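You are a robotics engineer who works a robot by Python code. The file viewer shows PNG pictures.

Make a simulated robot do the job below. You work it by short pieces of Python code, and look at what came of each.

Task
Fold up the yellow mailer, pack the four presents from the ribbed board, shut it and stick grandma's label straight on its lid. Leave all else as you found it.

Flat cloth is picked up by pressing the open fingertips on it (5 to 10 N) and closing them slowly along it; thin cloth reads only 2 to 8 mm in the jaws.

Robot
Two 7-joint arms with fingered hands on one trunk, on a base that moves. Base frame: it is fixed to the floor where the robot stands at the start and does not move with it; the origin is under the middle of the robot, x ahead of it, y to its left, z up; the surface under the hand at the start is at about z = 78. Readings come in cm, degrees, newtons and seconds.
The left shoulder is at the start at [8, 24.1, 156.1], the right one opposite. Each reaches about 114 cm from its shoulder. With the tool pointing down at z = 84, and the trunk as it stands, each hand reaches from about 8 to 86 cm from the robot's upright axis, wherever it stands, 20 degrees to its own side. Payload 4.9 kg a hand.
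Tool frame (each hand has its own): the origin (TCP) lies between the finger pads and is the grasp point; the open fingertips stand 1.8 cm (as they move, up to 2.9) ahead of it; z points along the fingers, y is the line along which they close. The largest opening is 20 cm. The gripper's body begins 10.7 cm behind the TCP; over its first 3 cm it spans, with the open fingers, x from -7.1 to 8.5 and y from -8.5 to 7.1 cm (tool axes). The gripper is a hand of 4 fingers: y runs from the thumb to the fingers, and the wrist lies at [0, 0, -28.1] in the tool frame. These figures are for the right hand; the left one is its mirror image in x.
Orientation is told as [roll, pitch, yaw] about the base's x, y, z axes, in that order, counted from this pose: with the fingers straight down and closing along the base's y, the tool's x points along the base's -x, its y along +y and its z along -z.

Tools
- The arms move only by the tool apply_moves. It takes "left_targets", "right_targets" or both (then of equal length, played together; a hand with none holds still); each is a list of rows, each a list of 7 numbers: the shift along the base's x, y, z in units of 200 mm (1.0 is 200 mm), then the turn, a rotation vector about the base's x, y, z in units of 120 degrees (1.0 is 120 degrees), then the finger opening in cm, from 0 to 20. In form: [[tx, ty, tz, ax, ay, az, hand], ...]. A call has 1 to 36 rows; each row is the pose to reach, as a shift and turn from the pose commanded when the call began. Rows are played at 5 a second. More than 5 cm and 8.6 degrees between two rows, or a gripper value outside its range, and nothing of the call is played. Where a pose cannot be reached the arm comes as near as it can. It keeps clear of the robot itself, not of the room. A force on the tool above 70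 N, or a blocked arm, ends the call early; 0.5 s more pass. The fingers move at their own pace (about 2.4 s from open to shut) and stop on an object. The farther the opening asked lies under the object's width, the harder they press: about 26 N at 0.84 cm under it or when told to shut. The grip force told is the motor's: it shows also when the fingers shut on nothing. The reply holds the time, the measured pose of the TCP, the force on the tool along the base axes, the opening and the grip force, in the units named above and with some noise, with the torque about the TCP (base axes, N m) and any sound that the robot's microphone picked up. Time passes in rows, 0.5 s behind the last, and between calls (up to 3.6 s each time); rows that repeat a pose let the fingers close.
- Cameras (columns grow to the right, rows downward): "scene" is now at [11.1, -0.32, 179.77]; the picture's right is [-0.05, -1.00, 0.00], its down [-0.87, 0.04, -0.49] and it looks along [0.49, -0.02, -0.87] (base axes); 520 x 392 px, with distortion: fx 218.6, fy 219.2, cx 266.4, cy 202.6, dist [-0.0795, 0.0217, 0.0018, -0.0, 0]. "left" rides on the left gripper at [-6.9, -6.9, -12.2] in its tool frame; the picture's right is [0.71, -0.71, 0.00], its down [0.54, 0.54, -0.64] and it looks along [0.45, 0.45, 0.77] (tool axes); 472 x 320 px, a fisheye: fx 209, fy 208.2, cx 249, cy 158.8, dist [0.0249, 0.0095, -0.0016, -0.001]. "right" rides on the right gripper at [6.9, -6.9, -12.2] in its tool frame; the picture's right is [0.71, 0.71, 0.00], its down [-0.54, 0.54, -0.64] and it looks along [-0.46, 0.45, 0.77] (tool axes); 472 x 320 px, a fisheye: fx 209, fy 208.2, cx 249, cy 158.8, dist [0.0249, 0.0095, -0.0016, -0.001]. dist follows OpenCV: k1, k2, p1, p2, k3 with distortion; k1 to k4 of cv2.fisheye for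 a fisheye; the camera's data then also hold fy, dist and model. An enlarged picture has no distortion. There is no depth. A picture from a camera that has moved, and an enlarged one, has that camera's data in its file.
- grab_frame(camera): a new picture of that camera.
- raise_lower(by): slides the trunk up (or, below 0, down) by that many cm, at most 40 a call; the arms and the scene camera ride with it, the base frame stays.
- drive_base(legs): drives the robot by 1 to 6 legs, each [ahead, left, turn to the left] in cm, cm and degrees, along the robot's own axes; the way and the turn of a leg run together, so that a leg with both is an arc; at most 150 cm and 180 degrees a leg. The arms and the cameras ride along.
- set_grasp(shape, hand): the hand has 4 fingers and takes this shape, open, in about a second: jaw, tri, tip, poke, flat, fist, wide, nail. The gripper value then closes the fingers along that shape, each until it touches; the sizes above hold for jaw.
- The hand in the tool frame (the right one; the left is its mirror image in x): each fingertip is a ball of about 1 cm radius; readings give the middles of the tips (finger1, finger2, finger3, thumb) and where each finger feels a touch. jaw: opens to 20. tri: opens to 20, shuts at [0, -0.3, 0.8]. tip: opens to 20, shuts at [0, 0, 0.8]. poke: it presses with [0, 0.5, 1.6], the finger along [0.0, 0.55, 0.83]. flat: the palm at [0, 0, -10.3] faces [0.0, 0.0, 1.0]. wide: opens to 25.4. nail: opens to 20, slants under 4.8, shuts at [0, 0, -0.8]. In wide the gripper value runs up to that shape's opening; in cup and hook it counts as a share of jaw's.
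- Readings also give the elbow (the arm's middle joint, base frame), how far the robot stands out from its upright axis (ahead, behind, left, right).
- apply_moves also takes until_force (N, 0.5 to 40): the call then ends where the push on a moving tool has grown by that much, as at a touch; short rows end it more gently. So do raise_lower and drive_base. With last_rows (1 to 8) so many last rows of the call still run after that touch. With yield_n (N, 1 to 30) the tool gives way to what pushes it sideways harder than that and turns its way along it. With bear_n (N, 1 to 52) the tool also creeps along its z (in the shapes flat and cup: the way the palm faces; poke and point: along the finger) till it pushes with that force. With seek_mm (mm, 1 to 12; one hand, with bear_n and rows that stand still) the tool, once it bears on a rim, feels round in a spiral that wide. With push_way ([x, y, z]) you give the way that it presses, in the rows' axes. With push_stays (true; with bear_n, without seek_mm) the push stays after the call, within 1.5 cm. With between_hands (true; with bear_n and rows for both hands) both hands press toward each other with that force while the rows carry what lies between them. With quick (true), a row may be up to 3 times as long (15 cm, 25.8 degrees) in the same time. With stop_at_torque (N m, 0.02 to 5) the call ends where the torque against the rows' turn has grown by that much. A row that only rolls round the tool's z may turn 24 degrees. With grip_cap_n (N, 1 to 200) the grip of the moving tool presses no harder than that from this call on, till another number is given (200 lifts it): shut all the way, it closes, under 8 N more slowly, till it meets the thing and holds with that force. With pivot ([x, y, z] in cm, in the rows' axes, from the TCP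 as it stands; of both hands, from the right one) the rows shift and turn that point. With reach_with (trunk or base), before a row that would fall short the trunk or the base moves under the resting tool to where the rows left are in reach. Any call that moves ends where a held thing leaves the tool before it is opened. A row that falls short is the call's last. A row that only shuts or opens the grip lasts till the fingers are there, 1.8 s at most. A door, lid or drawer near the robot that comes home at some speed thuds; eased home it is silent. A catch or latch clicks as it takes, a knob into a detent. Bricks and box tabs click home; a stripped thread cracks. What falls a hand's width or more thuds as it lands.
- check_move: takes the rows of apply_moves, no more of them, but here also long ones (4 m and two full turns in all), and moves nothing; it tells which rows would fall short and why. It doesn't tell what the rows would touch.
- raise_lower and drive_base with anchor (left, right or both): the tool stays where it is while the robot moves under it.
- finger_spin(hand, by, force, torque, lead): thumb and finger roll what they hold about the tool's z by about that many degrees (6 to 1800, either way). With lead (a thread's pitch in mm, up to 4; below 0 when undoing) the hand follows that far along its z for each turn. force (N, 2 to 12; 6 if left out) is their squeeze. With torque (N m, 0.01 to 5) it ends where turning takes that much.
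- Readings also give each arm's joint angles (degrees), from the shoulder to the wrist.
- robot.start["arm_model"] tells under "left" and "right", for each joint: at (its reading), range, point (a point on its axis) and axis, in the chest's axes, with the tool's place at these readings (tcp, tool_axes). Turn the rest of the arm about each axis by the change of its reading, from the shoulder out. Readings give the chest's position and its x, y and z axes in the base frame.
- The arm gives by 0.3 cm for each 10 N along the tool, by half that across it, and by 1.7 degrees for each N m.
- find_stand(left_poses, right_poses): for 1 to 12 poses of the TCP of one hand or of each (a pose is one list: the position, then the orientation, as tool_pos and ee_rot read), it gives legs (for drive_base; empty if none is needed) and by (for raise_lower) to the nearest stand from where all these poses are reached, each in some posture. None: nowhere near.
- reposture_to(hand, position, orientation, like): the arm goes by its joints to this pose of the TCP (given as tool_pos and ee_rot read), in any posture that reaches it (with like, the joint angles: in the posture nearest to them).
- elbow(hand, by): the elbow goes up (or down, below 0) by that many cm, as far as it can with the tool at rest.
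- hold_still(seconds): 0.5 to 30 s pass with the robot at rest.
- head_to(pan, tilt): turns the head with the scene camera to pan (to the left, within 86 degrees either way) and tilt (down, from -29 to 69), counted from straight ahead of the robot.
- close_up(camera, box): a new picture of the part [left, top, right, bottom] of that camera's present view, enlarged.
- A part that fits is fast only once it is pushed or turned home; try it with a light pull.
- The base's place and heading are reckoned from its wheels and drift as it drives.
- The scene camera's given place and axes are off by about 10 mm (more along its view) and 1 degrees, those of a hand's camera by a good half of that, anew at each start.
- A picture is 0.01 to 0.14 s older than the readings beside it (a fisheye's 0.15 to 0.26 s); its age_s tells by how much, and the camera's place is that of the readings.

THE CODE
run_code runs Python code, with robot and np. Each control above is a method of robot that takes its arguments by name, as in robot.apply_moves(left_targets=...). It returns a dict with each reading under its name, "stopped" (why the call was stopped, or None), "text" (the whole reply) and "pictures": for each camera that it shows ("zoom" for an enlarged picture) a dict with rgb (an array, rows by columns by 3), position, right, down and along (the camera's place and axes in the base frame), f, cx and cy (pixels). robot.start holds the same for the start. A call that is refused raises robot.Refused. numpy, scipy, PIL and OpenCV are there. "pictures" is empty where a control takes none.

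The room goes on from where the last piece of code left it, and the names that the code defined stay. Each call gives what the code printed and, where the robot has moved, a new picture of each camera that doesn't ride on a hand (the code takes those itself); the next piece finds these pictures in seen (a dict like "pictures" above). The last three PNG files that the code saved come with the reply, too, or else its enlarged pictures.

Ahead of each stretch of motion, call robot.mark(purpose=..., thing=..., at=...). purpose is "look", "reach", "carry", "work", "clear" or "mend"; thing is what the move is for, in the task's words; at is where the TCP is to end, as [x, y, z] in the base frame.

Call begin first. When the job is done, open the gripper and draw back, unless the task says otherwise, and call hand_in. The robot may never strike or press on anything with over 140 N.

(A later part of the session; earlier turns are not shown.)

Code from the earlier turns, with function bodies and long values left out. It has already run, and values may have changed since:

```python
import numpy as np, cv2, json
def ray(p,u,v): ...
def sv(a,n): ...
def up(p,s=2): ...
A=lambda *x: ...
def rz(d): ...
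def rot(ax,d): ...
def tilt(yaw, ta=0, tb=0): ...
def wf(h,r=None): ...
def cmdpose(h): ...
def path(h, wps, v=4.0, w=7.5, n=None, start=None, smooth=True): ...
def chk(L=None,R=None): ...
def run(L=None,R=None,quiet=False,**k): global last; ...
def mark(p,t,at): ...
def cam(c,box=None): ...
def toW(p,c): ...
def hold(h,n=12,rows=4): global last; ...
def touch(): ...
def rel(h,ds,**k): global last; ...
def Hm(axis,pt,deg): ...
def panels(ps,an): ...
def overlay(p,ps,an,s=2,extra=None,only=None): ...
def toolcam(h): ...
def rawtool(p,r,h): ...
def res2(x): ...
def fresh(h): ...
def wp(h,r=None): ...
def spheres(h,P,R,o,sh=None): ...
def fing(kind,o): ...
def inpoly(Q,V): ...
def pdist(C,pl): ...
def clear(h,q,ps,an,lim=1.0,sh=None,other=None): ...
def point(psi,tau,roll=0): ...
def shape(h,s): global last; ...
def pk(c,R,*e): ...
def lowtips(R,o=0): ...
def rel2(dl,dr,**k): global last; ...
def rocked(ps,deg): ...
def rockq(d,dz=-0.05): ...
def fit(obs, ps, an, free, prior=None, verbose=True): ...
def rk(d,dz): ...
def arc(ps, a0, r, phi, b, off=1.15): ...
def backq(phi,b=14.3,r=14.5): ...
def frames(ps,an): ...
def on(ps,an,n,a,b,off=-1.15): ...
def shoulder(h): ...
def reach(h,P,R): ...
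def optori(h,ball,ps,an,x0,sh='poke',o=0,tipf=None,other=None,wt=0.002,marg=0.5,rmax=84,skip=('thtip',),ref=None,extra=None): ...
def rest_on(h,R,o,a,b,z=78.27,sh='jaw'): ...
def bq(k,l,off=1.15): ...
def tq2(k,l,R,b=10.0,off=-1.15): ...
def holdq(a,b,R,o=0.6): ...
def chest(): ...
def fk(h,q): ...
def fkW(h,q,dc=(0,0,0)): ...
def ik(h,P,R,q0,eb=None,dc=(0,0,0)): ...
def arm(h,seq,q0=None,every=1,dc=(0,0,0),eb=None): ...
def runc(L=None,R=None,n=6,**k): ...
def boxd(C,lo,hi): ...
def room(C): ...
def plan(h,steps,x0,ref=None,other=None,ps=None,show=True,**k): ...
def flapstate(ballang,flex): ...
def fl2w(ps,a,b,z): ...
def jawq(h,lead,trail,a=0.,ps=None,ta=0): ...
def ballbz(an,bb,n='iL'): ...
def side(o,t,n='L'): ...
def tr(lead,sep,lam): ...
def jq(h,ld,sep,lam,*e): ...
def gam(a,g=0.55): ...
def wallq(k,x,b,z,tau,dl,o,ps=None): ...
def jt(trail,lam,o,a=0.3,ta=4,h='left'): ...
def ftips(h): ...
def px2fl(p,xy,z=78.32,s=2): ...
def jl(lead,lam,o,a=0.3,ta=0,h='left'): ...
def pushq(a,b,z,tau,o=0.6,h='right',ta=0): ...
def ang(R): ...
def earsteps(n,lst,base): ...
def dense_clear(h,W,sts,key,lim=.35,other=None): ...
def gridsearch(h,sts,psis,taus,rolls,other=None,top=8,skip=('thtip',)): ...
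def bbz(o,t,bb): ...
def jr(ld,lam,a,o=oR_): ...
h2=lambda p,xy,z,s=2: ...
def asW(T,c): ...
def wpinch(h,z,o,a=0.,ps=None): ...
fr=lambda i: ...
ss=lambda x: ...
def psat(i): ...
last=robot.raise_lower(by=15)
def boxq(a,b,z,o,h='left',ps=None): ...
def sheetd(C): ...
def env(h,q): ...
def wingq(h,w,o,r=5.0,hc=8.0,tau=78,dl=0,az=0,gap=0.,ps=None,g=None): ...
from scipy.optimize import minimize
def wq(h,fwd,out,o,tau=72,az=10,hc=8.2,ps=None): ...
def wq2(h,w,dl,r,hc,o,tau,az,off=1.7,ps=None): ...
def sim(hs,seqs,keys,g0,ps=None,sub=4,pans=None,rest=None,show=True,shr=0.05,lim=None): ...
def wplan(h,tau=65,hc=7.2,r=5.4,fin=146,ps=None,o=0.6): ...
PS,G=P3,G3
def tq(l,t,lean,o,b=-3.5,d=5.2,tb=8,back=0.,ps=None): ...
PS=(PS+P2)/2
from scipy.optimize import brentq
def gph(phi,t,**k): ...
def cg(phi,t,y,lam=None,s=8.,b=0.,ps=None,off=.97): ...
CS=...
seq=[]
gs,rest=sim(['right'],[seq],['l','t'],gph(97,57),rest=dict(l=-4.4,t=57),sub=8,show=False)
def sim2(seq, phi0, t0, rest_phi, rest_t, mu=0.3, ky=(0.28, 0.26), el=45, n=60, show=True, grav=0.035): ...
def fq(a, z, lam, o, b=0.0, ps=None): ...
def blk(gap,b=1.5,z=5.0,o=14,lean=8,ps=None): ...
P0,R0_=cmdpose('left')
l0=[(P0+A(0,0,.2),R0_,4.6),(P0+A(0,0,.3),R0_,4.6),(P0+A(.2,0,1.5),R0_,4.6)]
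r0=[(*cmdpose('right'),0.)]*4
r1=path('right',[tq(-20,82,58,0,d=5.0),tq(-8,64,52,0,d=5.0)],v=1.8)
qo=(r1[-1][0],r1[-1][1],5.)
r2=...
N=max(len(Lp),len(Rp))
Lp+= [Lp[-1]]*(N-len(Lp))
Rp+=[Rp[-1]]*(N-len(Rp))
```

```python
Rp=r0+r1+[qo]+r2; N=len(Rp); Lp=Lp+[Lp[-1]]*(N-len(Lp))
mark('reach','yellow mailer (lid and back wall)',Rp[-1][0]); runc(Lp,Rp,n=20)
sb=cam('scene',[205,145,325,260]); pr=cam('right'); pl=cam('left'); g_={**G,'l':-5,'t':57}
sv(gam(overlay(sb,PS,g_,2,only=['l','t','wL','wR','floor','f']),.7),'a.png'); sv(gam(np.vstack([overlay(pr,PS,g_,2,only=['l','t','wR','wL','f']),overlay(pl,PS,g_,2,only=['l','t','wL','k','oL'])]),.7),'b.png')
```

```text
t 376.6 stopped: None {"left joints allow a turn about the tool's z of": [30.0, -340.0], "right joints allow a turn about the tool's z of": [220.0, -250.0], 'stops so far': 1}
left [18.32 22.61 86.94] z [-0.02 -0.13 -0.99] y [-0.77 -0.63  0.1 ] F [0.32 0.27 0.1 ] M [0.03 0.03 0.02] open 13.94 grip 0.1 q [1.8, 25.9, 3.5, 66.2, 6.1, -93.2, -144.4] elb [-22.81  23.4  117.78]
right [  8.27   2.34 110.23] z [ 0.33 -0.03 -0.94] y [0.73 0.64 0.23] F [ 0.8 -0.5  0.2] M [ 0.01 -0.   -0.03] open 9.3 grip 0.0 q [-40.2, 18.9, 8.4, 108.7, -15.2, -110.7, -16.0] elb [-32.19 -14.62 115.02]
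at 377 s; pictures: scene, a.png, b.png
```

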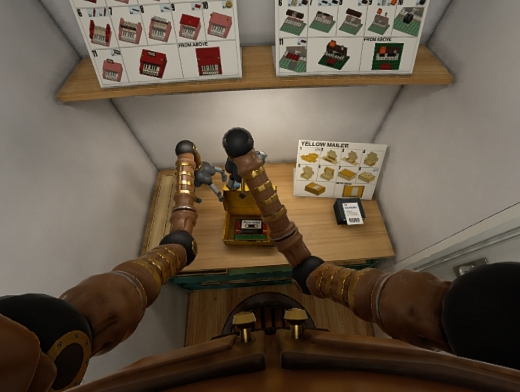

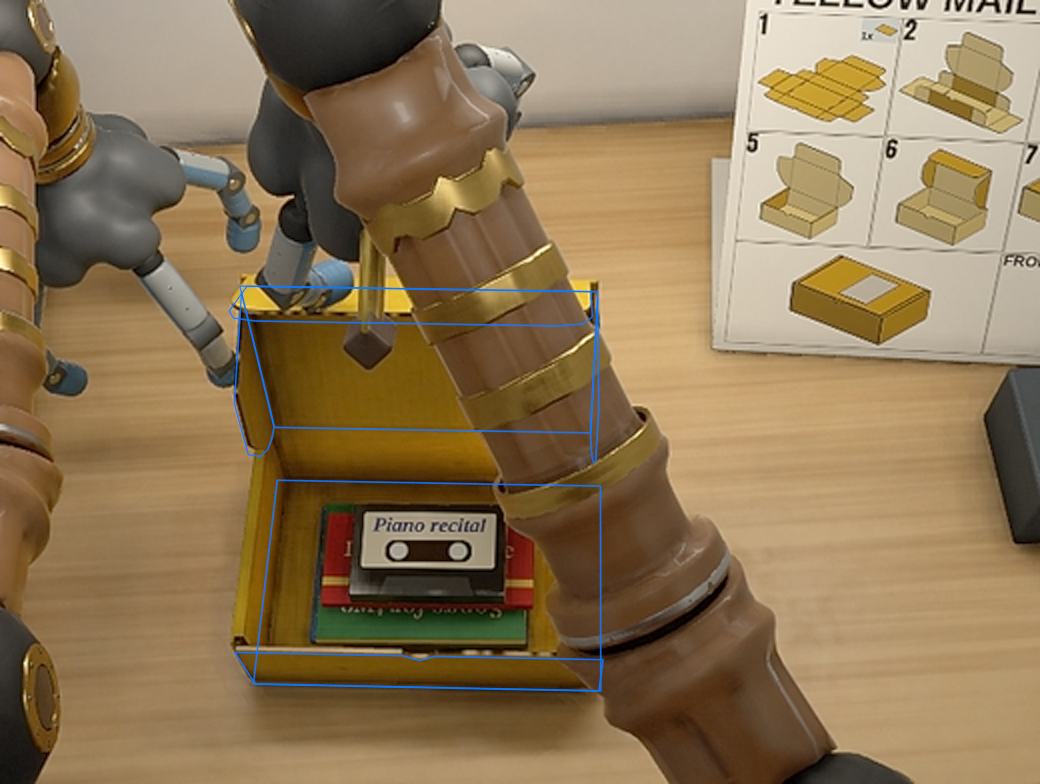

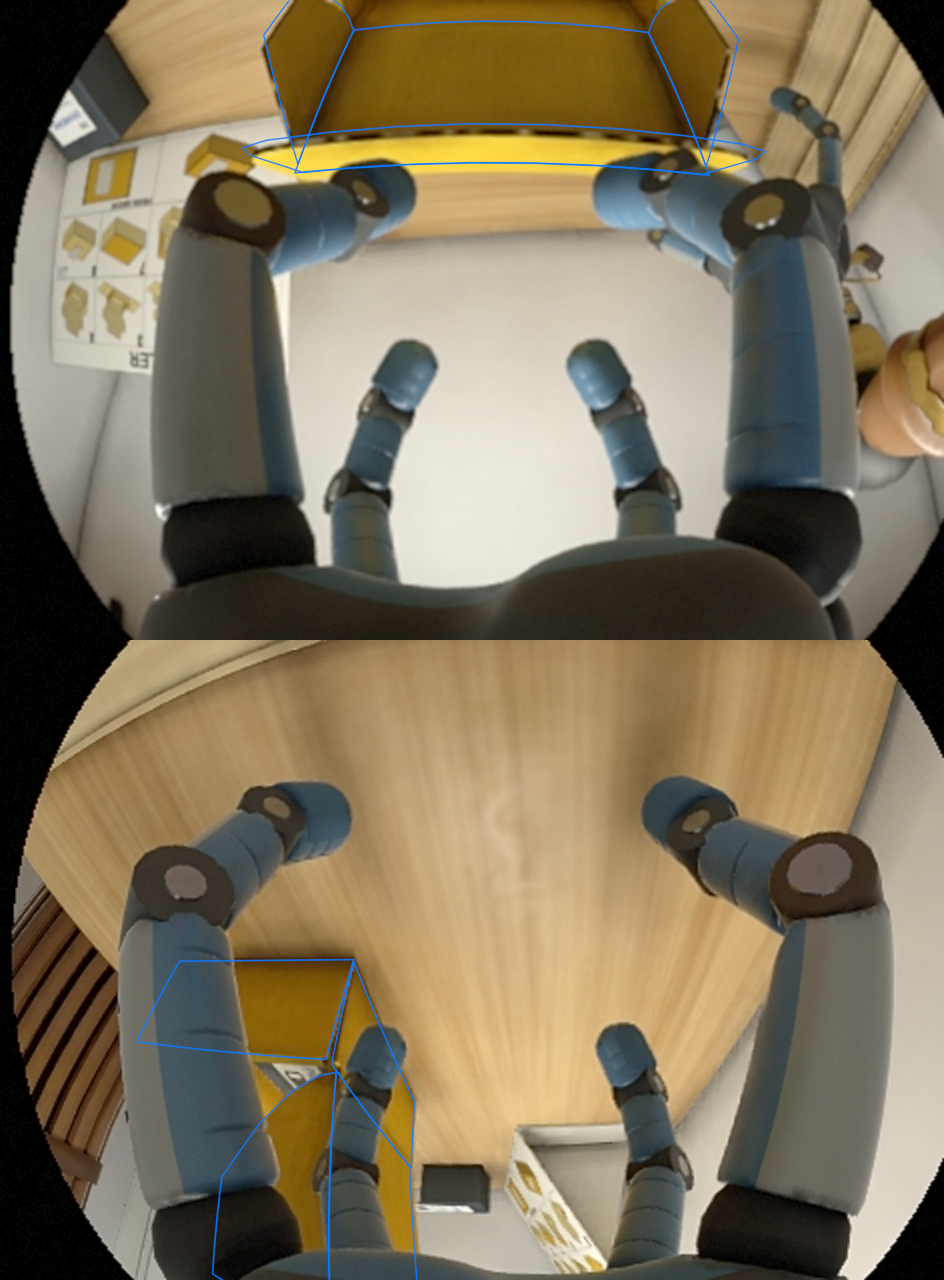

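```python
obs=[(sb,2,[('floor',1,(254,684)),('f',5,(235,646)),('l',2,(243,277)),('l',1,(597,281)),('t',(3,4),(300,313)),('f',(1,2),(520,654)),('floor',(0,1),(520,687))]),(pr,2,[('t',(3,4),(490,131)),('wR',5,(264,47)),('wL',5,(730,43))]),(pl,2,[('floor',2,(353,960-640)),('oL',2,(329,1058-640))])]
P2,G2=fit(obs,PS,g_,['a','b','yaw','l','t','wL','wR'])
PS=P2; G.update(wL=G2['wL'],wR=G2['wR']); ph0=180-G['k']-G2['l']; t0=G2['t']; print(ph0,t0)
CS=[(ph0,t0,4.6,19),(82,t0+6,4.6,17),(66,t0+12,4.7,13),(54,t0+17,4.8,8),(47,t0+21,4.8,None)]
seq=[cg(*c) for c in CS]; print(cg.info)
sim2(seq,ph0,t0,ph0,t0)
Rp=path('right',seq,v=2.2)
Lp=path('left',[(fl2w(PS,18.5,12,7.5),blk(0)[1],14),blk(1.2)],v=3.2,n=7); Lp=[(*cmdpose('left'),14.)]*(len(Rp)-len(Lp))+Lp
for i in range(len(Rp)):
    g=gph(np.interp(i,[1,len(Rp)-1],[ph0,47]),70); print(i,Lp[i][0].round(1),Rp[i][0].round(1),clear('left',Lp[i],PS,g,lim=1,other=Rp[i]))
qa=arm('left',Lp[-1:],eb=20); qb=arm('right',Rp,every=3,eb=-16); print(chk(Lp,Rp)['text'][:80])
```

```text
{'a': (-1.72, 0.1), 'b': (3.14, 0.1), 'yaw': (-5.18, 0.3), 'l': (-6.65, 0.5), 't': (59.47, 1.4), 'wL': (93.87, 1.5), 'wR': (88.38, 1.6)} rms cm 0.1
99.22183761285336 59.4664494945845
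(-3.1, 'x', np.float64(4.0), 'gap', np.float64(0.0))
0 phi 99 t 60 tip [ 5.3 27.8] N front-lid,front-tuck,rear-lid,rear-tuck [0. 0. 0. 0.] y 4.6
1 phi 82 t 65 tip [-0.7 25.3] N front-lid,front-tuck,rear-lid,rear-tuck [0.  0.7 0.  0. ] y 4.6
2 phi 66 t 71 tip [-5.1 21.4] N front-lid,front-tuck,rear-lid,rear-tuck [0.  1.4 0.  0. ] y 4.7
3 phi 55 t 77 tip [-7.2 17.8] N front-lid,front-tuck,rear-lid,rear-tuck [0. 2. 0. 0.] y 5.0
4 phi 47 t 80 tip [-8.2 15.3] N front-lid,front-tuck,rear-lid,rear-tuck [0.  2.6 1.7 0. ] y 4.8
0 [18.2 22.5 86.9] [  9.5   2.1 108.1] {}
1 [18.2 22.5 86.9] [  9.4   2.1 106.9] {}
2 [18.2 22.5 86.9] [  7.6   2.3 106.5] {}
3 [18.2 22.5 86.9] [  5.1   2.5 106. ] {}
4 [18.2 19.7 86.6] [  3.1   2.7 105.3] {}
5 [18.  16.8 86.2] [  1.3   2.9 104.2] {}
6 [17.8 14.  85.8] [ -0.3   3.  102.9] {}
7 [17.5 11.3 85.4] [ -1.7   3.1 101.5] {}
8 [16.7  8.6 85. ] [-3.   3.3 99.8] {}
9 [15.7  5.9 84.6] [-3.8  3.3 98.1] {}
10 [14.5  3.3 84.1] [-4.4  3.4 96.3] {'k:f1m': 0.3, 'k:f1d': 0.7, 'k:f2m': 0.8, 'k:f2d': 0.7, 'l:f1m': 0.3, 'l:f2m': 0.8, 'l:f2d': 0.7}
   left 0 [  -3   24  -17   65   15  -87 -122] [-24  20 117] 
   right 0 [ -33   19    1  105  -12 -108  -14] [-31 -16 115] 
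   right 3 [ -42   15    9  108  -13 -108  -13] [-35 -16 114] 
   right 6 [ -60   11   26  111  -14 -109  -12] [-39 -16 113] 
   right 9 [ -67   11   35  106   -9 -111  -12] [-40 -16 113] 
   right 10 [ -56   12   26  100   -4 -114  -11] [-38 -16 113] 
every row is in reach
left fingertips at the last pose, as now bent (base frame)
at 377 s; pictures: scene
```

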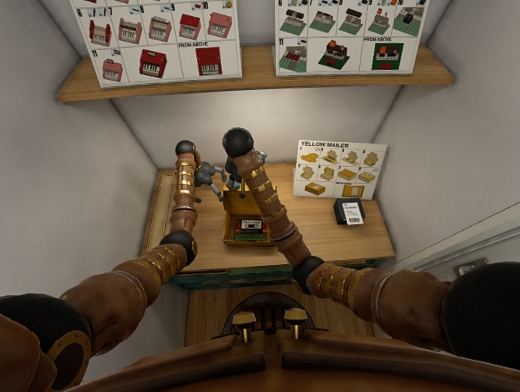

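```python
def blk(gap,b=3.0,z=5.4,o=17,lean=11,ps=None):
    ps=PS if ps is None else ps; R=rz(ps[3])@rot([0,1,0],7)@tilt(-225,0,-lean); hs=(1+o/2)/2**.5
    return (fl2w(ps,8.35+.92+gap+hs,b,z+.8)-.85*R[:,2],R,o)
print(blk(0)[1][:,2],clear('left',blk(0),PS,gph(47,80),lim=.6,other=seq[-1]))
CS[-1]=(46,t0+22,4.8,0); seq=[cg(*c) for c in CS]; print(cg.info)
Rp=path('right',seq,v=2.0)
Lp=path('left',[(fl2w(PS,19,12,7.5),blk(0)[1],16),blk(1.0)],v=3.2,n=7); Lp=[(*cmdpose('left'),14.)]*(len(Rp)-len(Lp))+Lp
print(chk(Lp,Rp)['text'][:40])
mark('work','yellow mailer (lid)',Rp[-1][0])
run(Lp[:6],Rp[:6],quiet=True); print(wf('right',last),last.get('right_touch'),last['stopped'])
pr=cam('right'); sv(gam(overlay(pr,PS,gph(72,69),2,only=['l','t','wR','wL','f','rL','rR']),.7),'c.png')
if np.linalg.norm(wf('right',last))<5: run(Lp[6:],Rp[6:])
sb=cam('scene',[205,160,305,260]); pr=cam('right'); pl=cam('left'); g_=gph(46,81)
sv(gam(overlay(sb,PS,g_,2,only=['l','t','wL','wR','floor','f']),.7),'a.png'); sv(gam(np.vstack([overlay(pr,PS,g_,2,only=['l','t','wR','wL','f']),overlay(pl,PS,g_,2,only=['l','t','wL','k','oL'])]),.7),'b.png')
```

```text
[-0.14 -0.18 -0.97] {'k:f1m': 0.3, 'k:f1d': -0.2, 'k:f1tip': -0.2, 'k:f2d': 0.5, 'k:f2tip': 0.1, 'l:f1m': 0.3, 'l:f1d': -0.1, 'l:f2d': 0.5, 'l:f2tip': 0.1, 'wL:f1m': 0.6, 'wL:f1d': 0.4}
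(0, 'x', np.float64(3.9), 'gap', np.float64(0.2))
every row is in reach
left fingertips at
[-0.18 -0.31  0.9 ] [None, None, None, [0.67, -6.01, 1.89]] None
t 380.7 stopped: None {'right_touch': [[5.77, 0.37, 1.99], [0.5, 5.64, 1.98], [-5.6, -0.54, 1.95], None], "left joints allow a turn about the tool's z of": [50.0, -60.0], "right joints allow a turn about the tool's z of": [40.0, -170.0], 'stops so far': 1}
left [15.54  4.61 85.13] z [-0.14 -0.18 -0.97] y [-0.74 -0.63  0.22] F [0.01 0.89 0.2 ] M [-0.   -0.02  0.  ] open 16.98 grip 0.1 q [-12.3, 29.1, 3.3, 58.1, 9.9, -92.9, -129.3] elb [-20.93  16.67 119.13]
right [-4.76  3.38 96.29] z [-0.  0. -1.] y [0.77 0.64 0.  ] F [-0.76  0.41  3.  ] M [ 0.05 -0.05  0.05] open 9.33 grip 0.0 q [-43.0, 8.8, 8.3, 103.8, -1.1, -112.3, -6.2] elb [-37.97 -18.92 112.52]
at 381 s; pictures: scene, c.png, a.png, b.png
```

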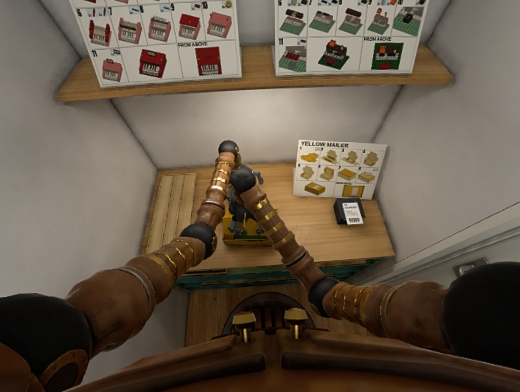

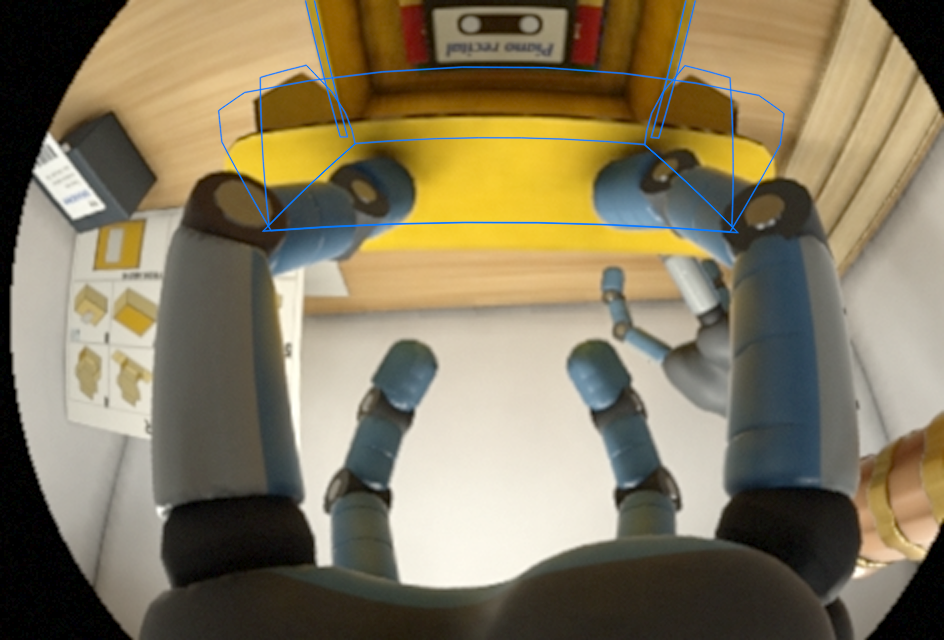

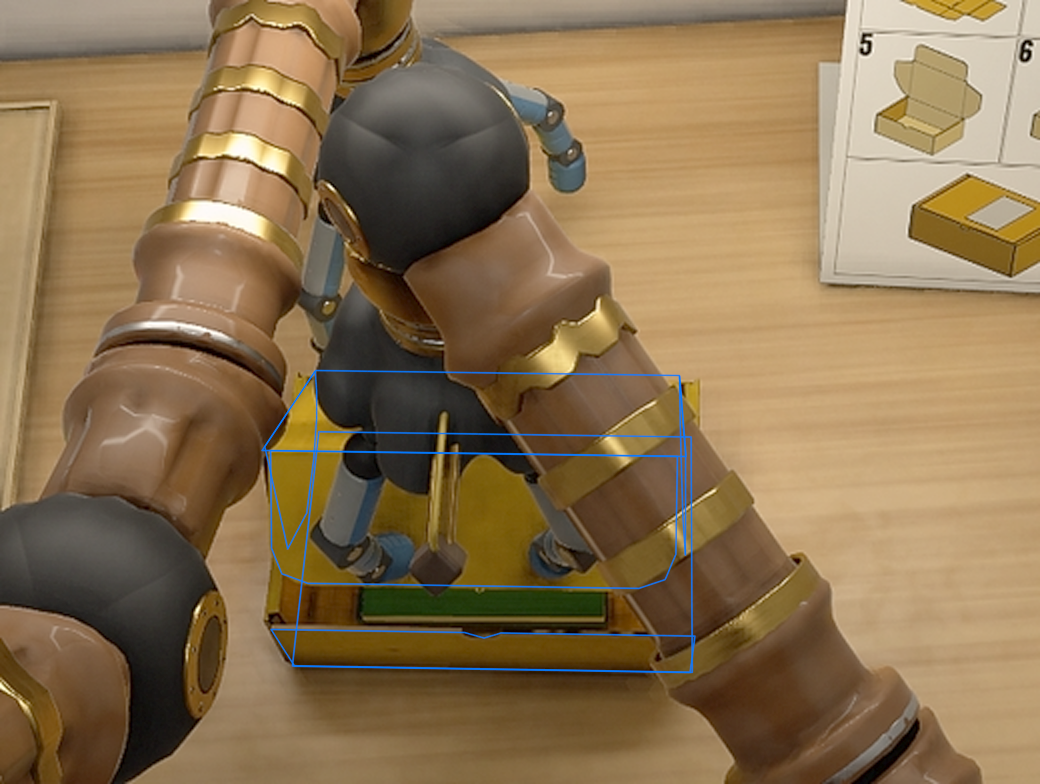

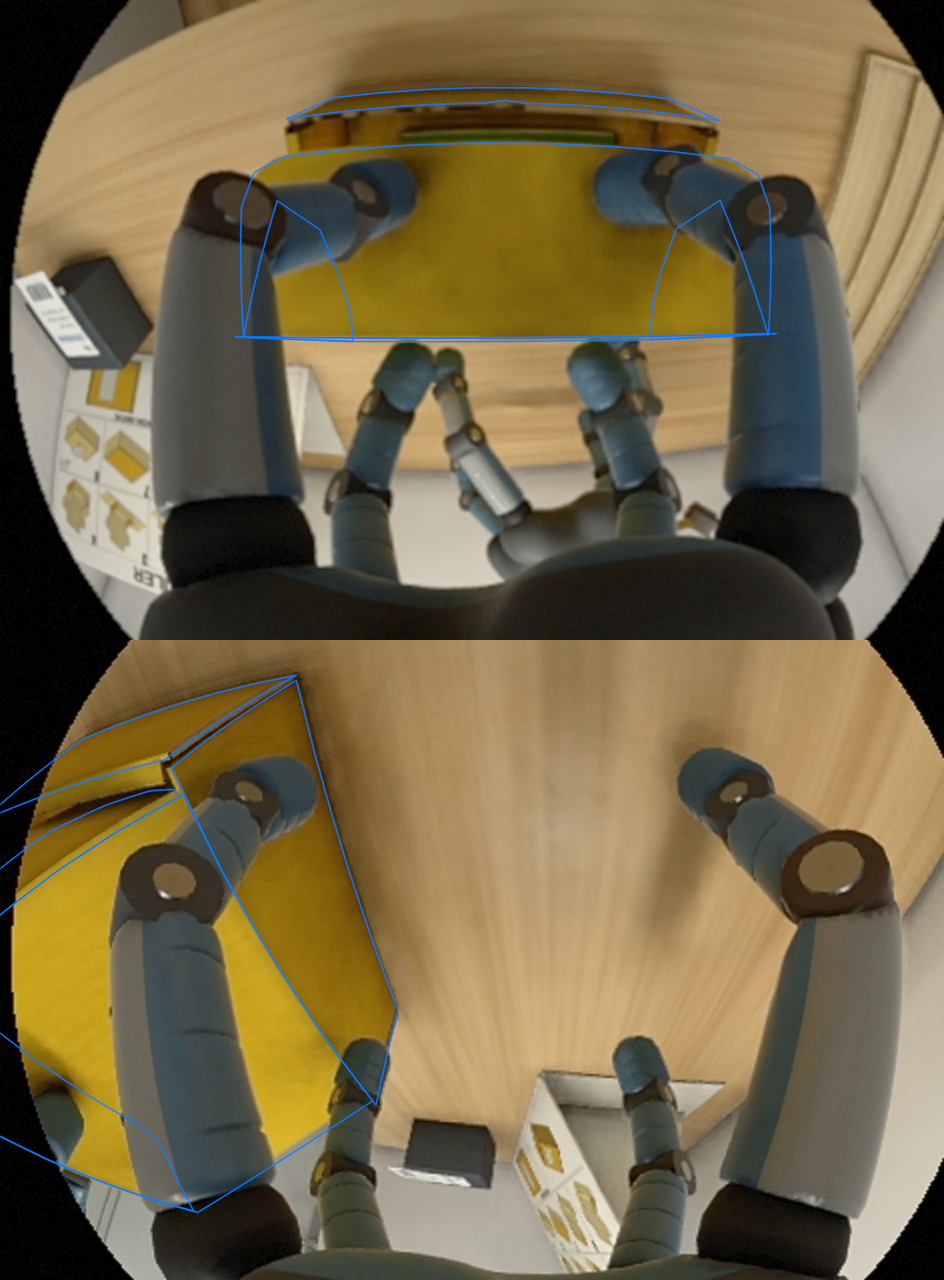

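```python
qb=blk(0.2,z=4.7); print(clear('left',qb,PS,gph(40,90),lim=.3))
CS=[(43,86,4.8,None),(39,94,4.7,None),(35,102,4.5,None),(31,104,4.3,None)]
seq=[cg(*c) for c in CS]; Rp=[(*cmdpose('right'),9.31)]+path('right',seq,v=.9)
Lp=[qb]*len(Rp)
mark('work','yellow mailer (tuck flap)',Rp[-1][0]); run(Lp,Rp)
pr=cam('right'); pl=cam('left'); g_=gph(31,104); sb=cam('scene',[215,190,295,260])
sv(gam(overlay(sb,PS,g_,2,only=['l','t','floor','f']),.7),'a.png'); sv(gam(np.vstack([overlay(pr,PS,g_,2,only=['l','t','f']),overlay(pl,PS,g_,2,only=['l','t','wL','k','oL'])]),.7),'b.png')
```

```text
{'k:f1m': 0.1, 'k:f1d': 0.1, 'k:f1tip': 0.0, 'k:f2tip': 0.2, 'l:f1m': 0.1, 'l:f1d': 0.2, 'l:f2tip': 0.3}
t 382.4 stopped: None {'left_touch': [[-10.83, 0.77, -1.7], None, None, None], 'right_touch': [[5.6, 0.57, 1.9], [0.57, 5.57, 1.91], [-5.66, -0.5, 1.95], [-0.47, -5.12, 1.12]], "left joints allow a turn about the tool's z of": [50.0, -70.0], "right joints allow a turn about the tool's z of": [170.0, -170.0], 'stops so far': 1}
left [15.02  4.95 84.64] z [-0.14 -0.18 -0.97] y [-0.74 -0.63  0.22] F [ 0.45 -0.23  0.3 ] M [-0.03 -0.04 -0.03] open 17.08 grip 0.0 q [-12.2, 28.2, 3.3, 58.6, 10.0, -92.6, -129.5] elb [-22.04  17.23 118.86]
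right [-5.27  3.65 92.14] z [ 0.19 -0.01 -0.98] y [0.75 0.64 0.14] F [-4.02  0.71  4.9 ] M [ 0.07 -0.13 -0.01] open 9.32 grip 0.0 q [-45.5, 2.1, 5.1, 105.2, -8.0, -98.8, -2.1] elb [-42.38 -22.1  111.69]
at 382 s; pictures: scene, a.png, b.png
```

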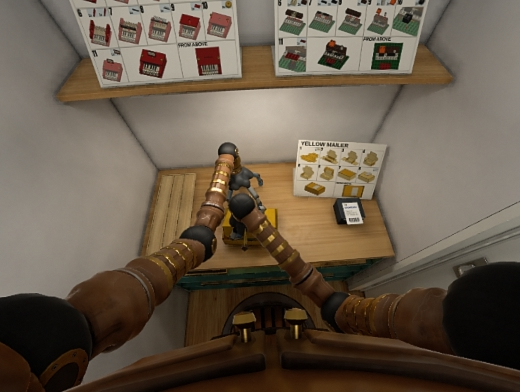

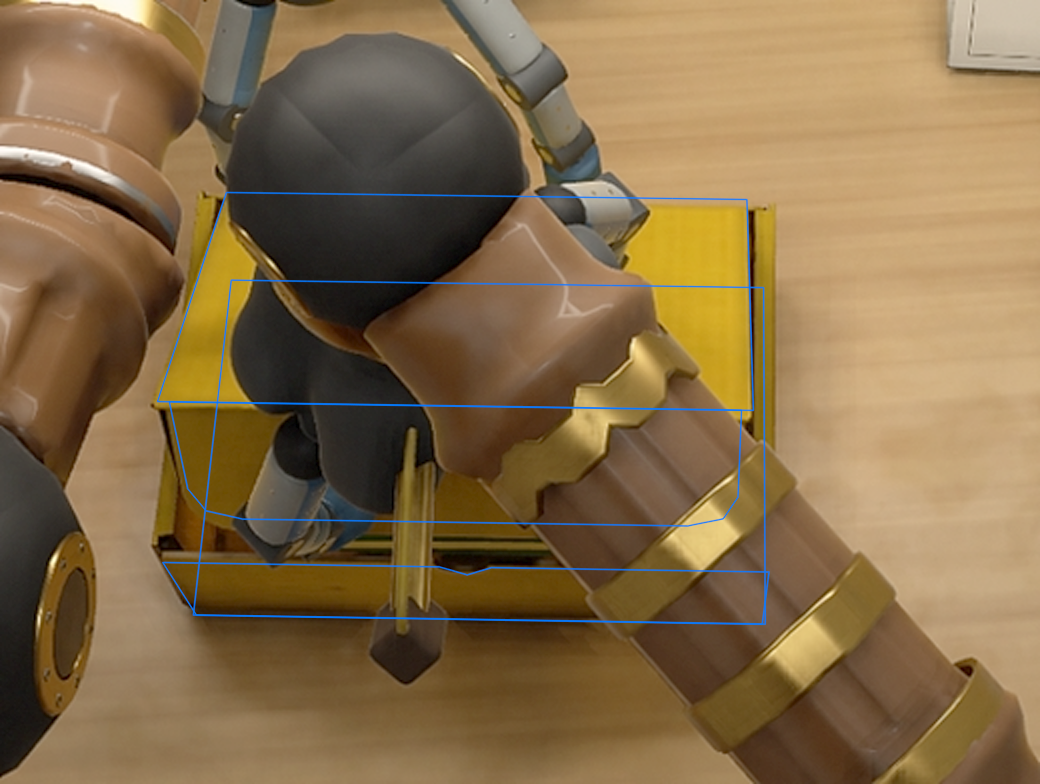

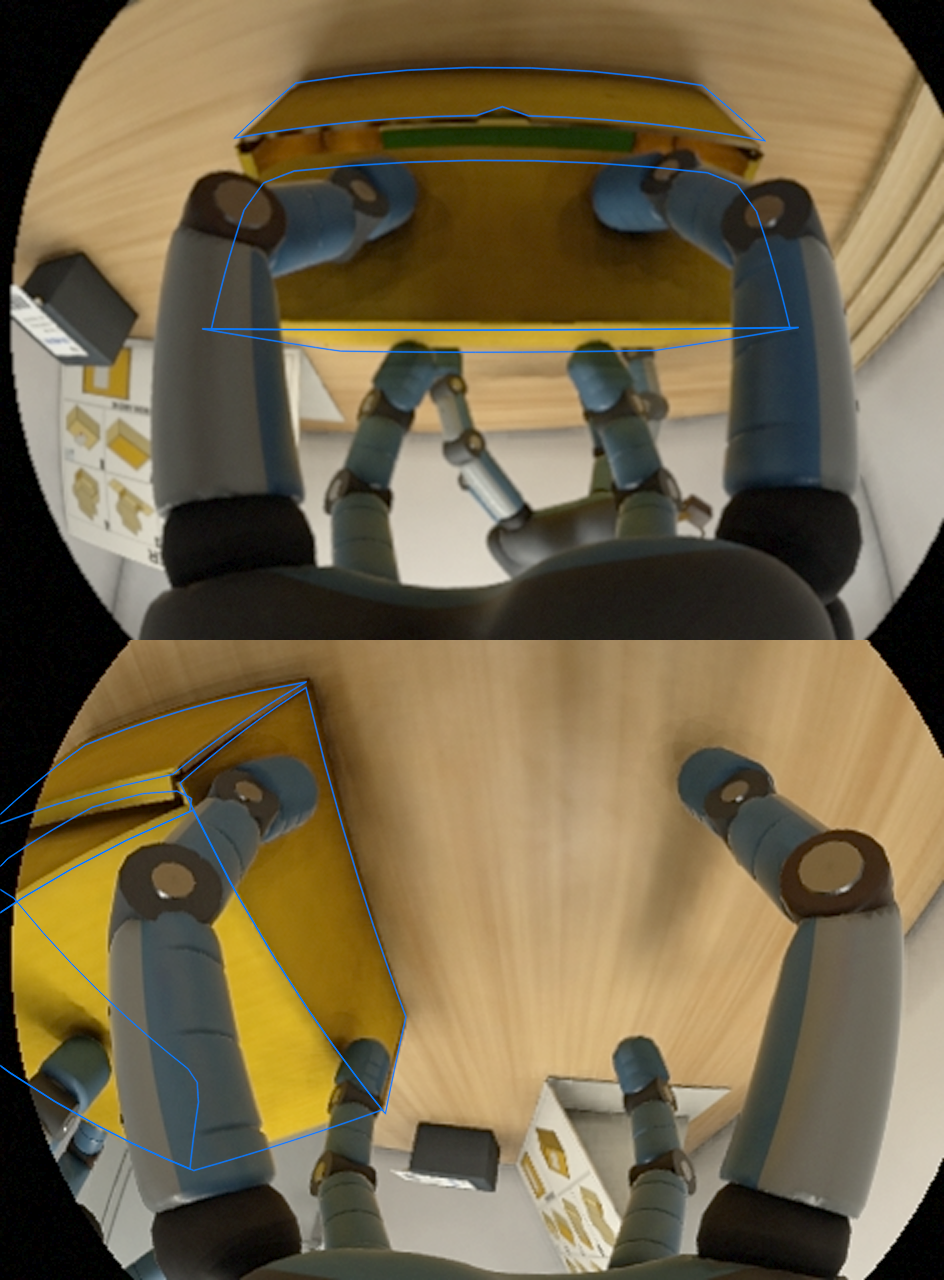

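```python
def rq(phi,x,lam,o=9.31,b=0.,ps=None,off=.97):   # right hand given by its rear pair on the lid
    ps=PS if ps is None else ps; Ry=rz(ps[3]); R=Ry@tilt(-45,lam); hs=(1+o/2)/2**.5; B=on(ps,gph(phi,90),'l',31.4-x,b,-off)
    return (B-Ry@A(np.cos(np.radians(lam)),0,np.sin(np.radians(lam)))*hs-.85*R[:,2],R,o)
seq=[cg(26,104,4.1),cg(20,103,3.8),rq(14,4.8,14),rq(8,3.4,7),rq(4,2.6,3)]
for q,ph in zip(seq,(26,20,14,8,4)): print(q[0].round(1),clear('right',q,PS,gph(ph,100 if ph>18 else 88),lim=.35))
Rp=path('right',seq,v=1.0); print(len(Rp))
mark('work','yellow mailer (lid)',rq(0,2.3,0)[0]); run(None,Rp)
if np.linalg.norm(wf('right',last))<12: run(None,[rq(2.5,2.4,1.5),rq(1.2,2.3,0),rq(0,2.3,0),rq(0,2.3,0),rq(0,2.3,0)])
pr=cam('right'); pl=cam('left'); g_=gph(0,84); sb=cam('scene',[215,190,295,260]); print(ftips('right').round(2))
sv(gam(up(sb,2),.7),'a.png'); sv(gam(np.vstack([overlay(pr,PS,g_,2,only=['l','f']),up(pl,2)]),.7),'b.png')
```

```text
[-5.3  3.5 91. ] {'l:f2tip': -0.1, 'l:f3tip': -0.1, 't:f1d': 0.2, 't:f1tip': -0.4, 't:thd': 0.2, 't:thtip': -0.4}
[-5.7  3.5 89.9] {'l:f2tip': -0.1, 'l:f3tip': -0.1, 't:f1d': 0.2, 't:f1tip': -0.3, 't:thd': 0.2, 't:thtip': -0.3}
[-7.5  3.7 89.6] {'l:f2tip': -0.1, 'l:f3tip': -0.1}
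[-9.2  3.8 89.2] {'l:f2tip': -0.1, 'l:f3tip': -0.1}
[-10.1   3.9  88.7] {'l:f2tip': -0.1, 'l:f3tip': -0.1}
7
t 385.1 stopped: None {"right joints allow a turn about the tool's z of": [170.0, -170.0], 'stops so far': 1}
left [15.06  4.95 84.62] z [-0.14 -0.18 -0.97] y [-0.74 -0.63  0.22] F [ 0.04 -0.76 -0.3 ] M [ 0.03  0.01 -0.01] open 17.09 grip 0.0 q [-12.2, 28.2, 3.3, 58.7, 9.9, -92.7, -129.5] elb [-21.93  17.07 118.73]
right [-10.11   4.03  88.82] z [ 0.06 -0.01 -1.  ] y [0.77 0.64 0.04] F [-0.58  0.5   0.1 ] M [-0.01  0.    0.01] open 9.19 grip 0.0 q [-45.6, 0.7, 3.9, 102.8, -2.8, -101.2, 1.0] elb [-43.01 -22.51 111.29]
t 386.2 stopped: None {'left_mean force': [0.38, -0.13, 0.39], 'right_mean force': [0.4, -0.1, 1.49], 'right_touch': [None, None, [-5.64, -0.3, 1.95], None], "right joints allow a turn about the tool's z of": [170.0, -170.0], 'stops so far': 1}
left [15.05  4.95 84.62] z [-0.14 -0.18 -0.97] y [-0.74 -0.63  0.22] F [-0.22  0.45  0.7 ] M [-0.    0.01 -0.01] open 17.09 grip 0.0 q [-12.2, 28.2, 3.3, 58.8, 9.9, -92.7, -129.5] elb [-21.93  17.07 118.73]
right [-10.55   4.35  88.13] z [-0.  0. -1.] y [ 0.77  0.64 -0.  ] F [-0.09 -0.04  2.  ] M [-0.05 -0.07  0.03] open 9.15 grip 0.1 q [-45.0, 1.8, 4.3, 100.8, -0.3, -102.6, 0.2] elb [-42.74 -22.13 111.55]
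[[-12.65   4.17   9.11]
 [ -4.71   4.23   9.06]
 [ -4.86  -3.73   9.08]
 [-12.71  -3.81   9.05]]
at 386 s; pictures: scene, a.png, b.png
```

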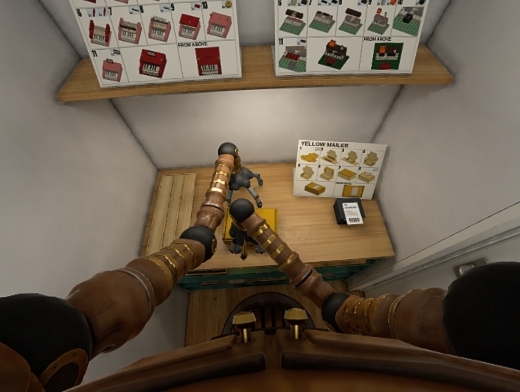

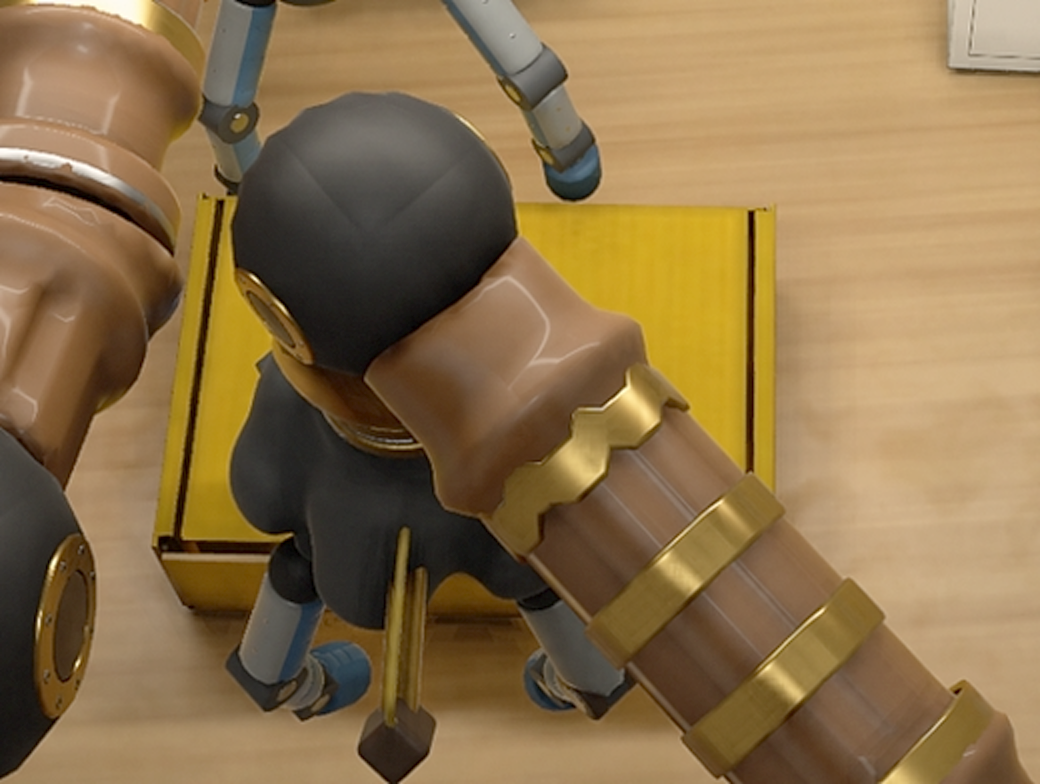

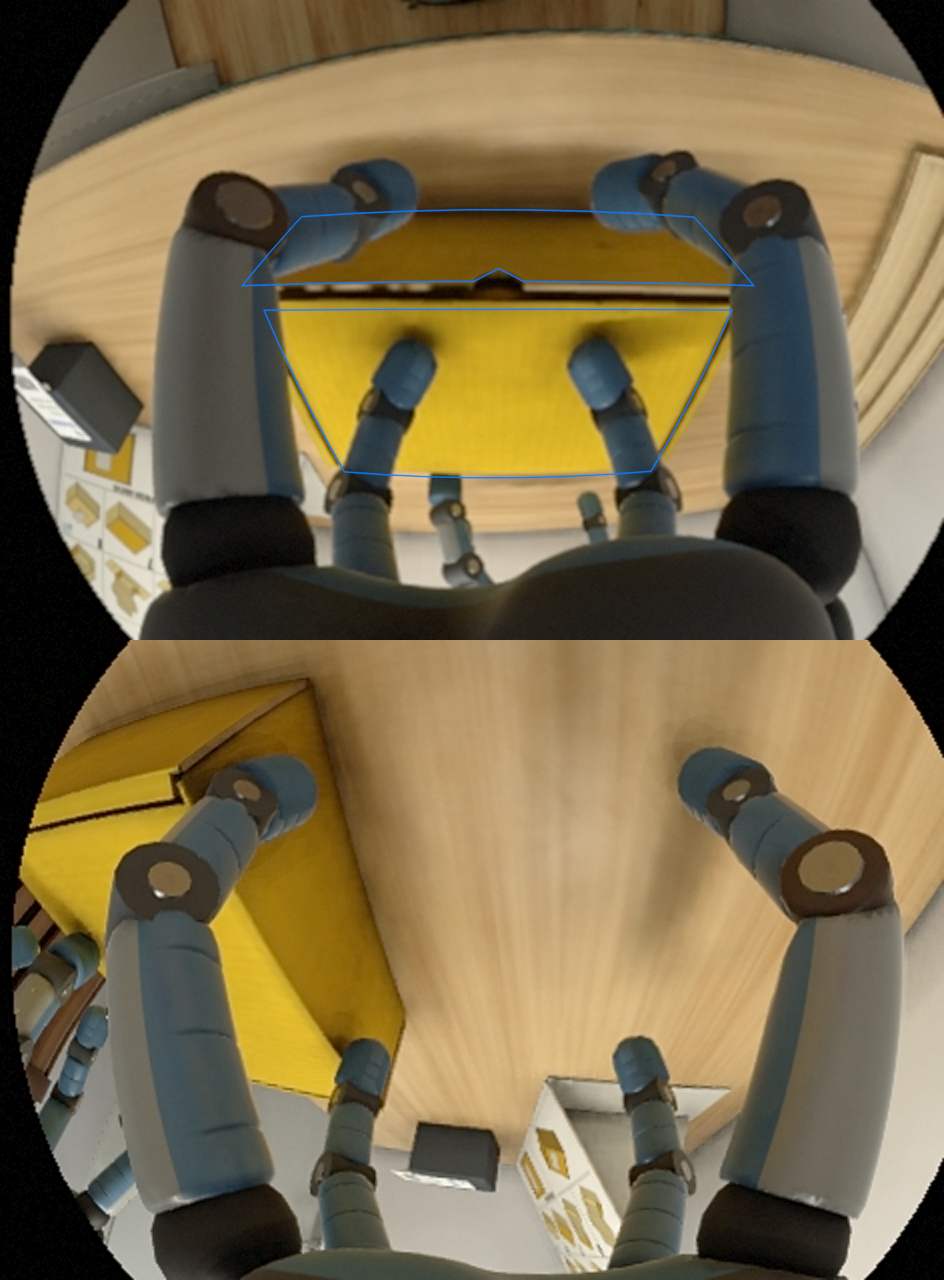

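```python
rel('right',[(0,0,-.25),(0,0,-.5),(0,0,-.75)],until_force=7); print(ftips('right').round(2))
d1=cam('scene',[325,185,385,232]); d2=cam('right',[0,160,90,240]); d3=cam('left',[195,225,265,285])
sv(up(d1,2),'a.png'); sv(up(d2,2),'b.png'); sv(up(d3,2),'c.png')
```

```text
t 387.3 stopped: None {'left_touch': [[-10.88, 0.66, -1.7], None, None, None], 'right_touch': [None, [-0.61, 5.58, 1.89], [-5.49, 0.62, 1.93], None], "right joints allow a turn about the tool's z of": [170.0, -170.0], 'stops so far': 1}
left [15.03  4.95 84.62] z [-0.14 -0.18 -0.97] y [-0.74 -0.63  0.22] F [ 0.5   0.58 -0.3 ] M [-0.04  0.   -0.04] open 17.09 grip 0.0 q [-12.2, 28.2, 3.3, 58.7, 9.9, -92.6, -129.5] elb [-21.77  17.26 118.84]
right [-10.52   4.35  87.66] z [ 0.  0. -1.] y [0.77 0.64 0.  ] F [ 1.03 -0.05  4.1 ] M [ 0.   -0.23  0.05] open 9.14 grip 0.0 q [-45.0, 1.6, 4.3, 100.2, -0.4, -101.6, 0.1] elb [-42.38 -22.11 111.51]
[[-12.78   4.07   8.55]
 [ -4.91   4.07   8.53]
 [ -5.    -3.85   8.55]
 [-12.85  -3.91   8.48]]
at 387 s; pictures: scene, a.png, b.png, c.png
```

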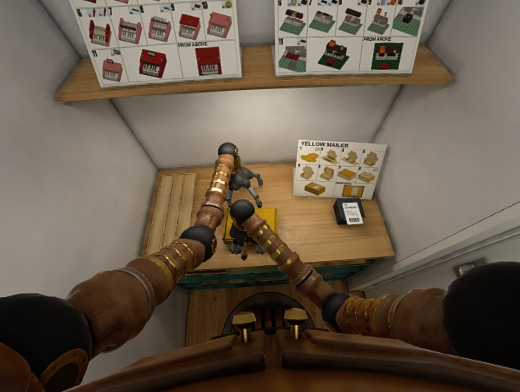

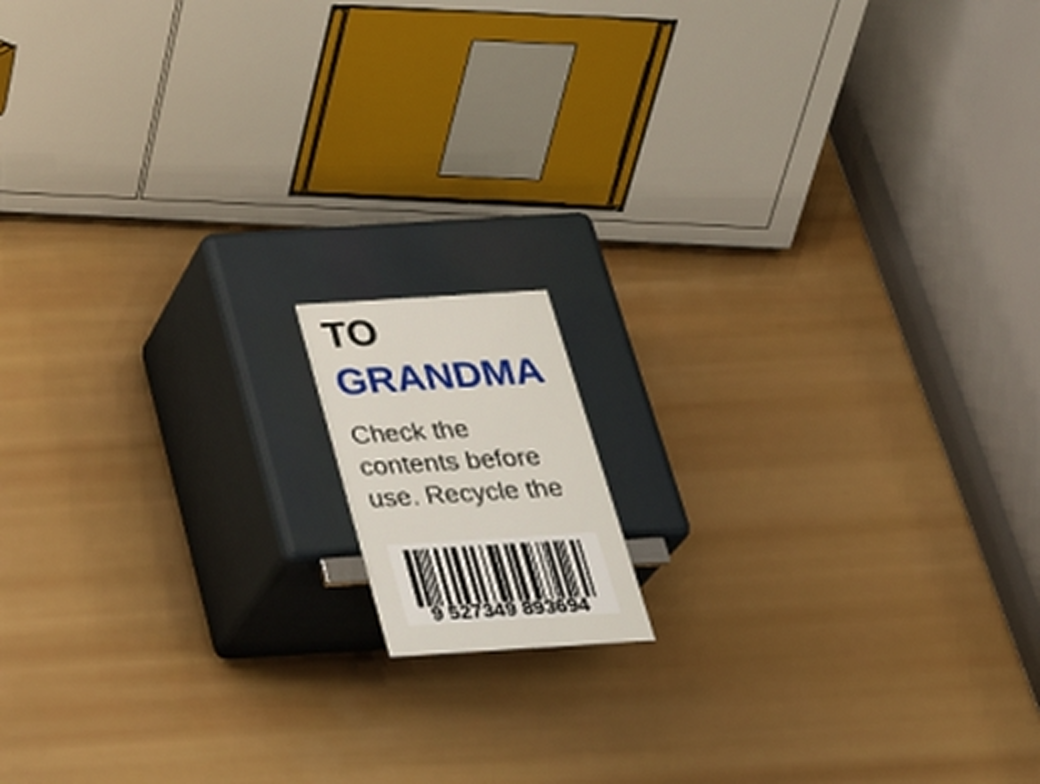

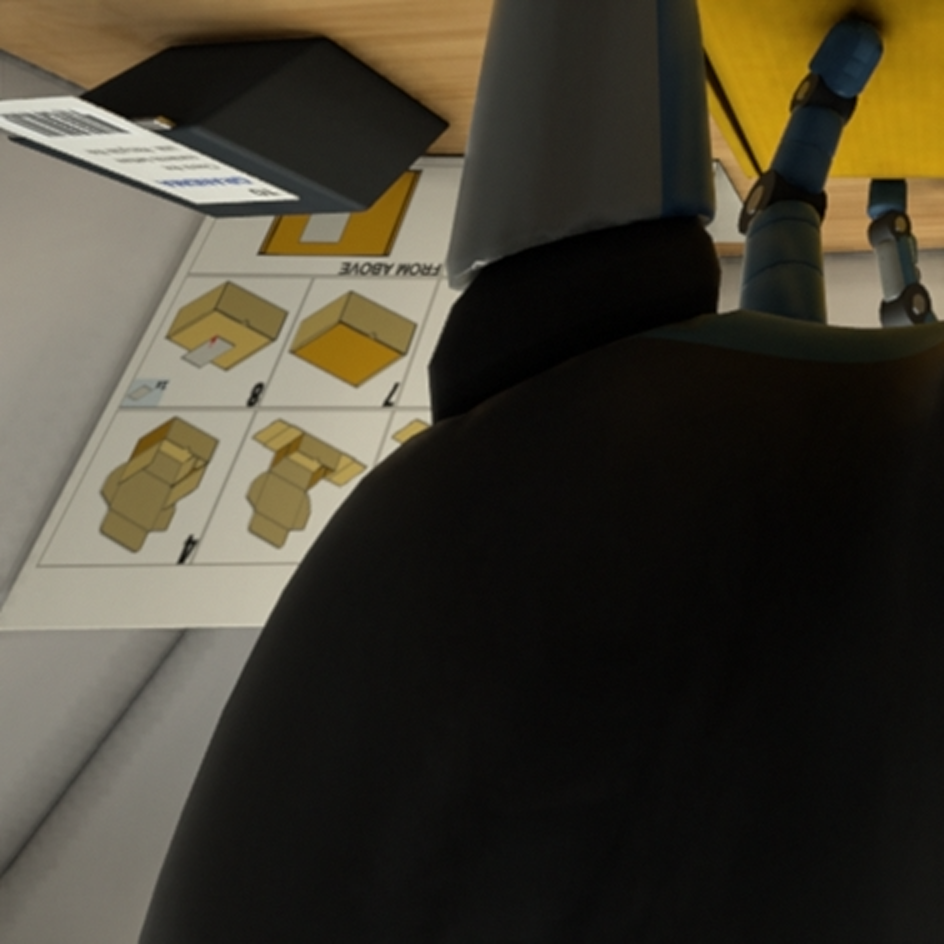

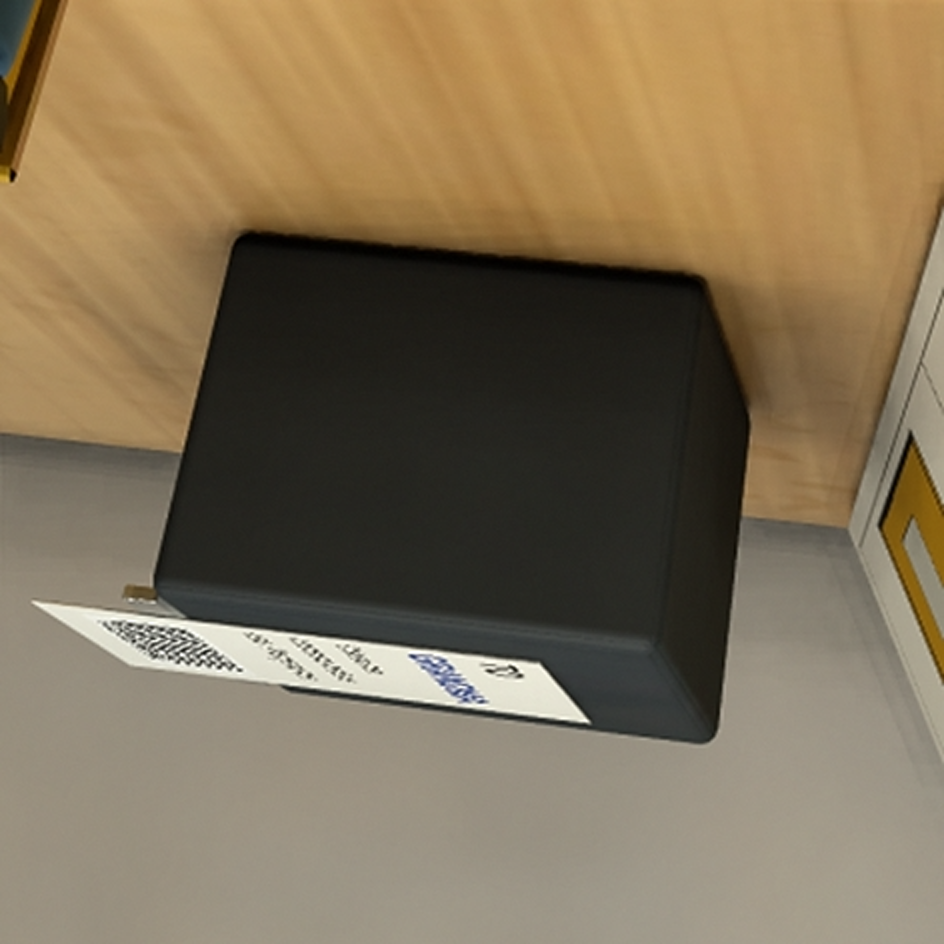

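```python
def tri(obs,s=2):
    M=np.zeros((3,3)); v=np.zeros(3)
    for p,xy in obs:
        w=ray(p,(xy[0]+.5)/s-.5,(xy[1]+.5)/s-.5); Q=np.eye(3)-np.outer(w,w); M+=Q; v+=Q@p['position']
    P=np.linalg.solve(M,v); return P,[round(float(np.linalg.norm(np.cross(P-p['position'],ray(p,(xy[0]+.5)/s-.5,(xy[1]+.5)/s-.5)))),2) for p,xy in obs]
pts=dict(BL=[(d1,(295,305)),(d3,(541,660)),(d2,(299,199))],BR=[(d1,(548,290)),(d3,(591,723))],FR=[(d1,(655,640)),(d3,(130,666))],FL=[(d1,(389,656)),(d3,(33,602))],
 dFL=[(d1,(284,555)),(d3,(157,583))],dBL=[(d1,(207,240)),(d3,(658,643))],dFLb=[(d1,(218,655)),(d3,(238,237))],barL=[(d1,(324,580)),(d3,(125,597))])
LB={}
for k,o in pts.items(): LB[k],e=tri(o); print(k,LB[k].round(2),e)
print(np.linalg.norm(LB['BL']-LB['FL']),np.linalg.norm(LB['BR']-LB['FR']),np.linalg.norm(LB['BL']-LB['BR']),np.linalg.norm(LB['FL']-LB['FR']))
v=LB['BL']+LB['BR']-LB['FL']-LB['FR']; print(np.degrees(np.arctan2(v[1],v[0])))
```

```text
BL [  5.91 -42.19  85.62] [0.08, 0.03, 0.09]
BR [  5.88 -49.81  85.69] [0.0, 0.0]
FR [ -5.57 -49.69  85.71] [0.0, 0.0]
FL [ -5.49 -42.03  85.67] [0.0, 0.0]
dFL [ -2.05 -39.93  85.37] [0.04, 0.04]
dBL [  8.64 -40.2   85.29] [0.05, 0.05]
dFLb [ -2.1  -40.    78.24] [0.03, 0.03]
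barL [ -2.99 -40.81  85.56] [0.03, 0.03]
11.398118253390146 11.45843221554489 7.623890145927299 7.65100162250429
-0.7134199484206011
at 387 s; pictures: none, as the robot has not moved
```

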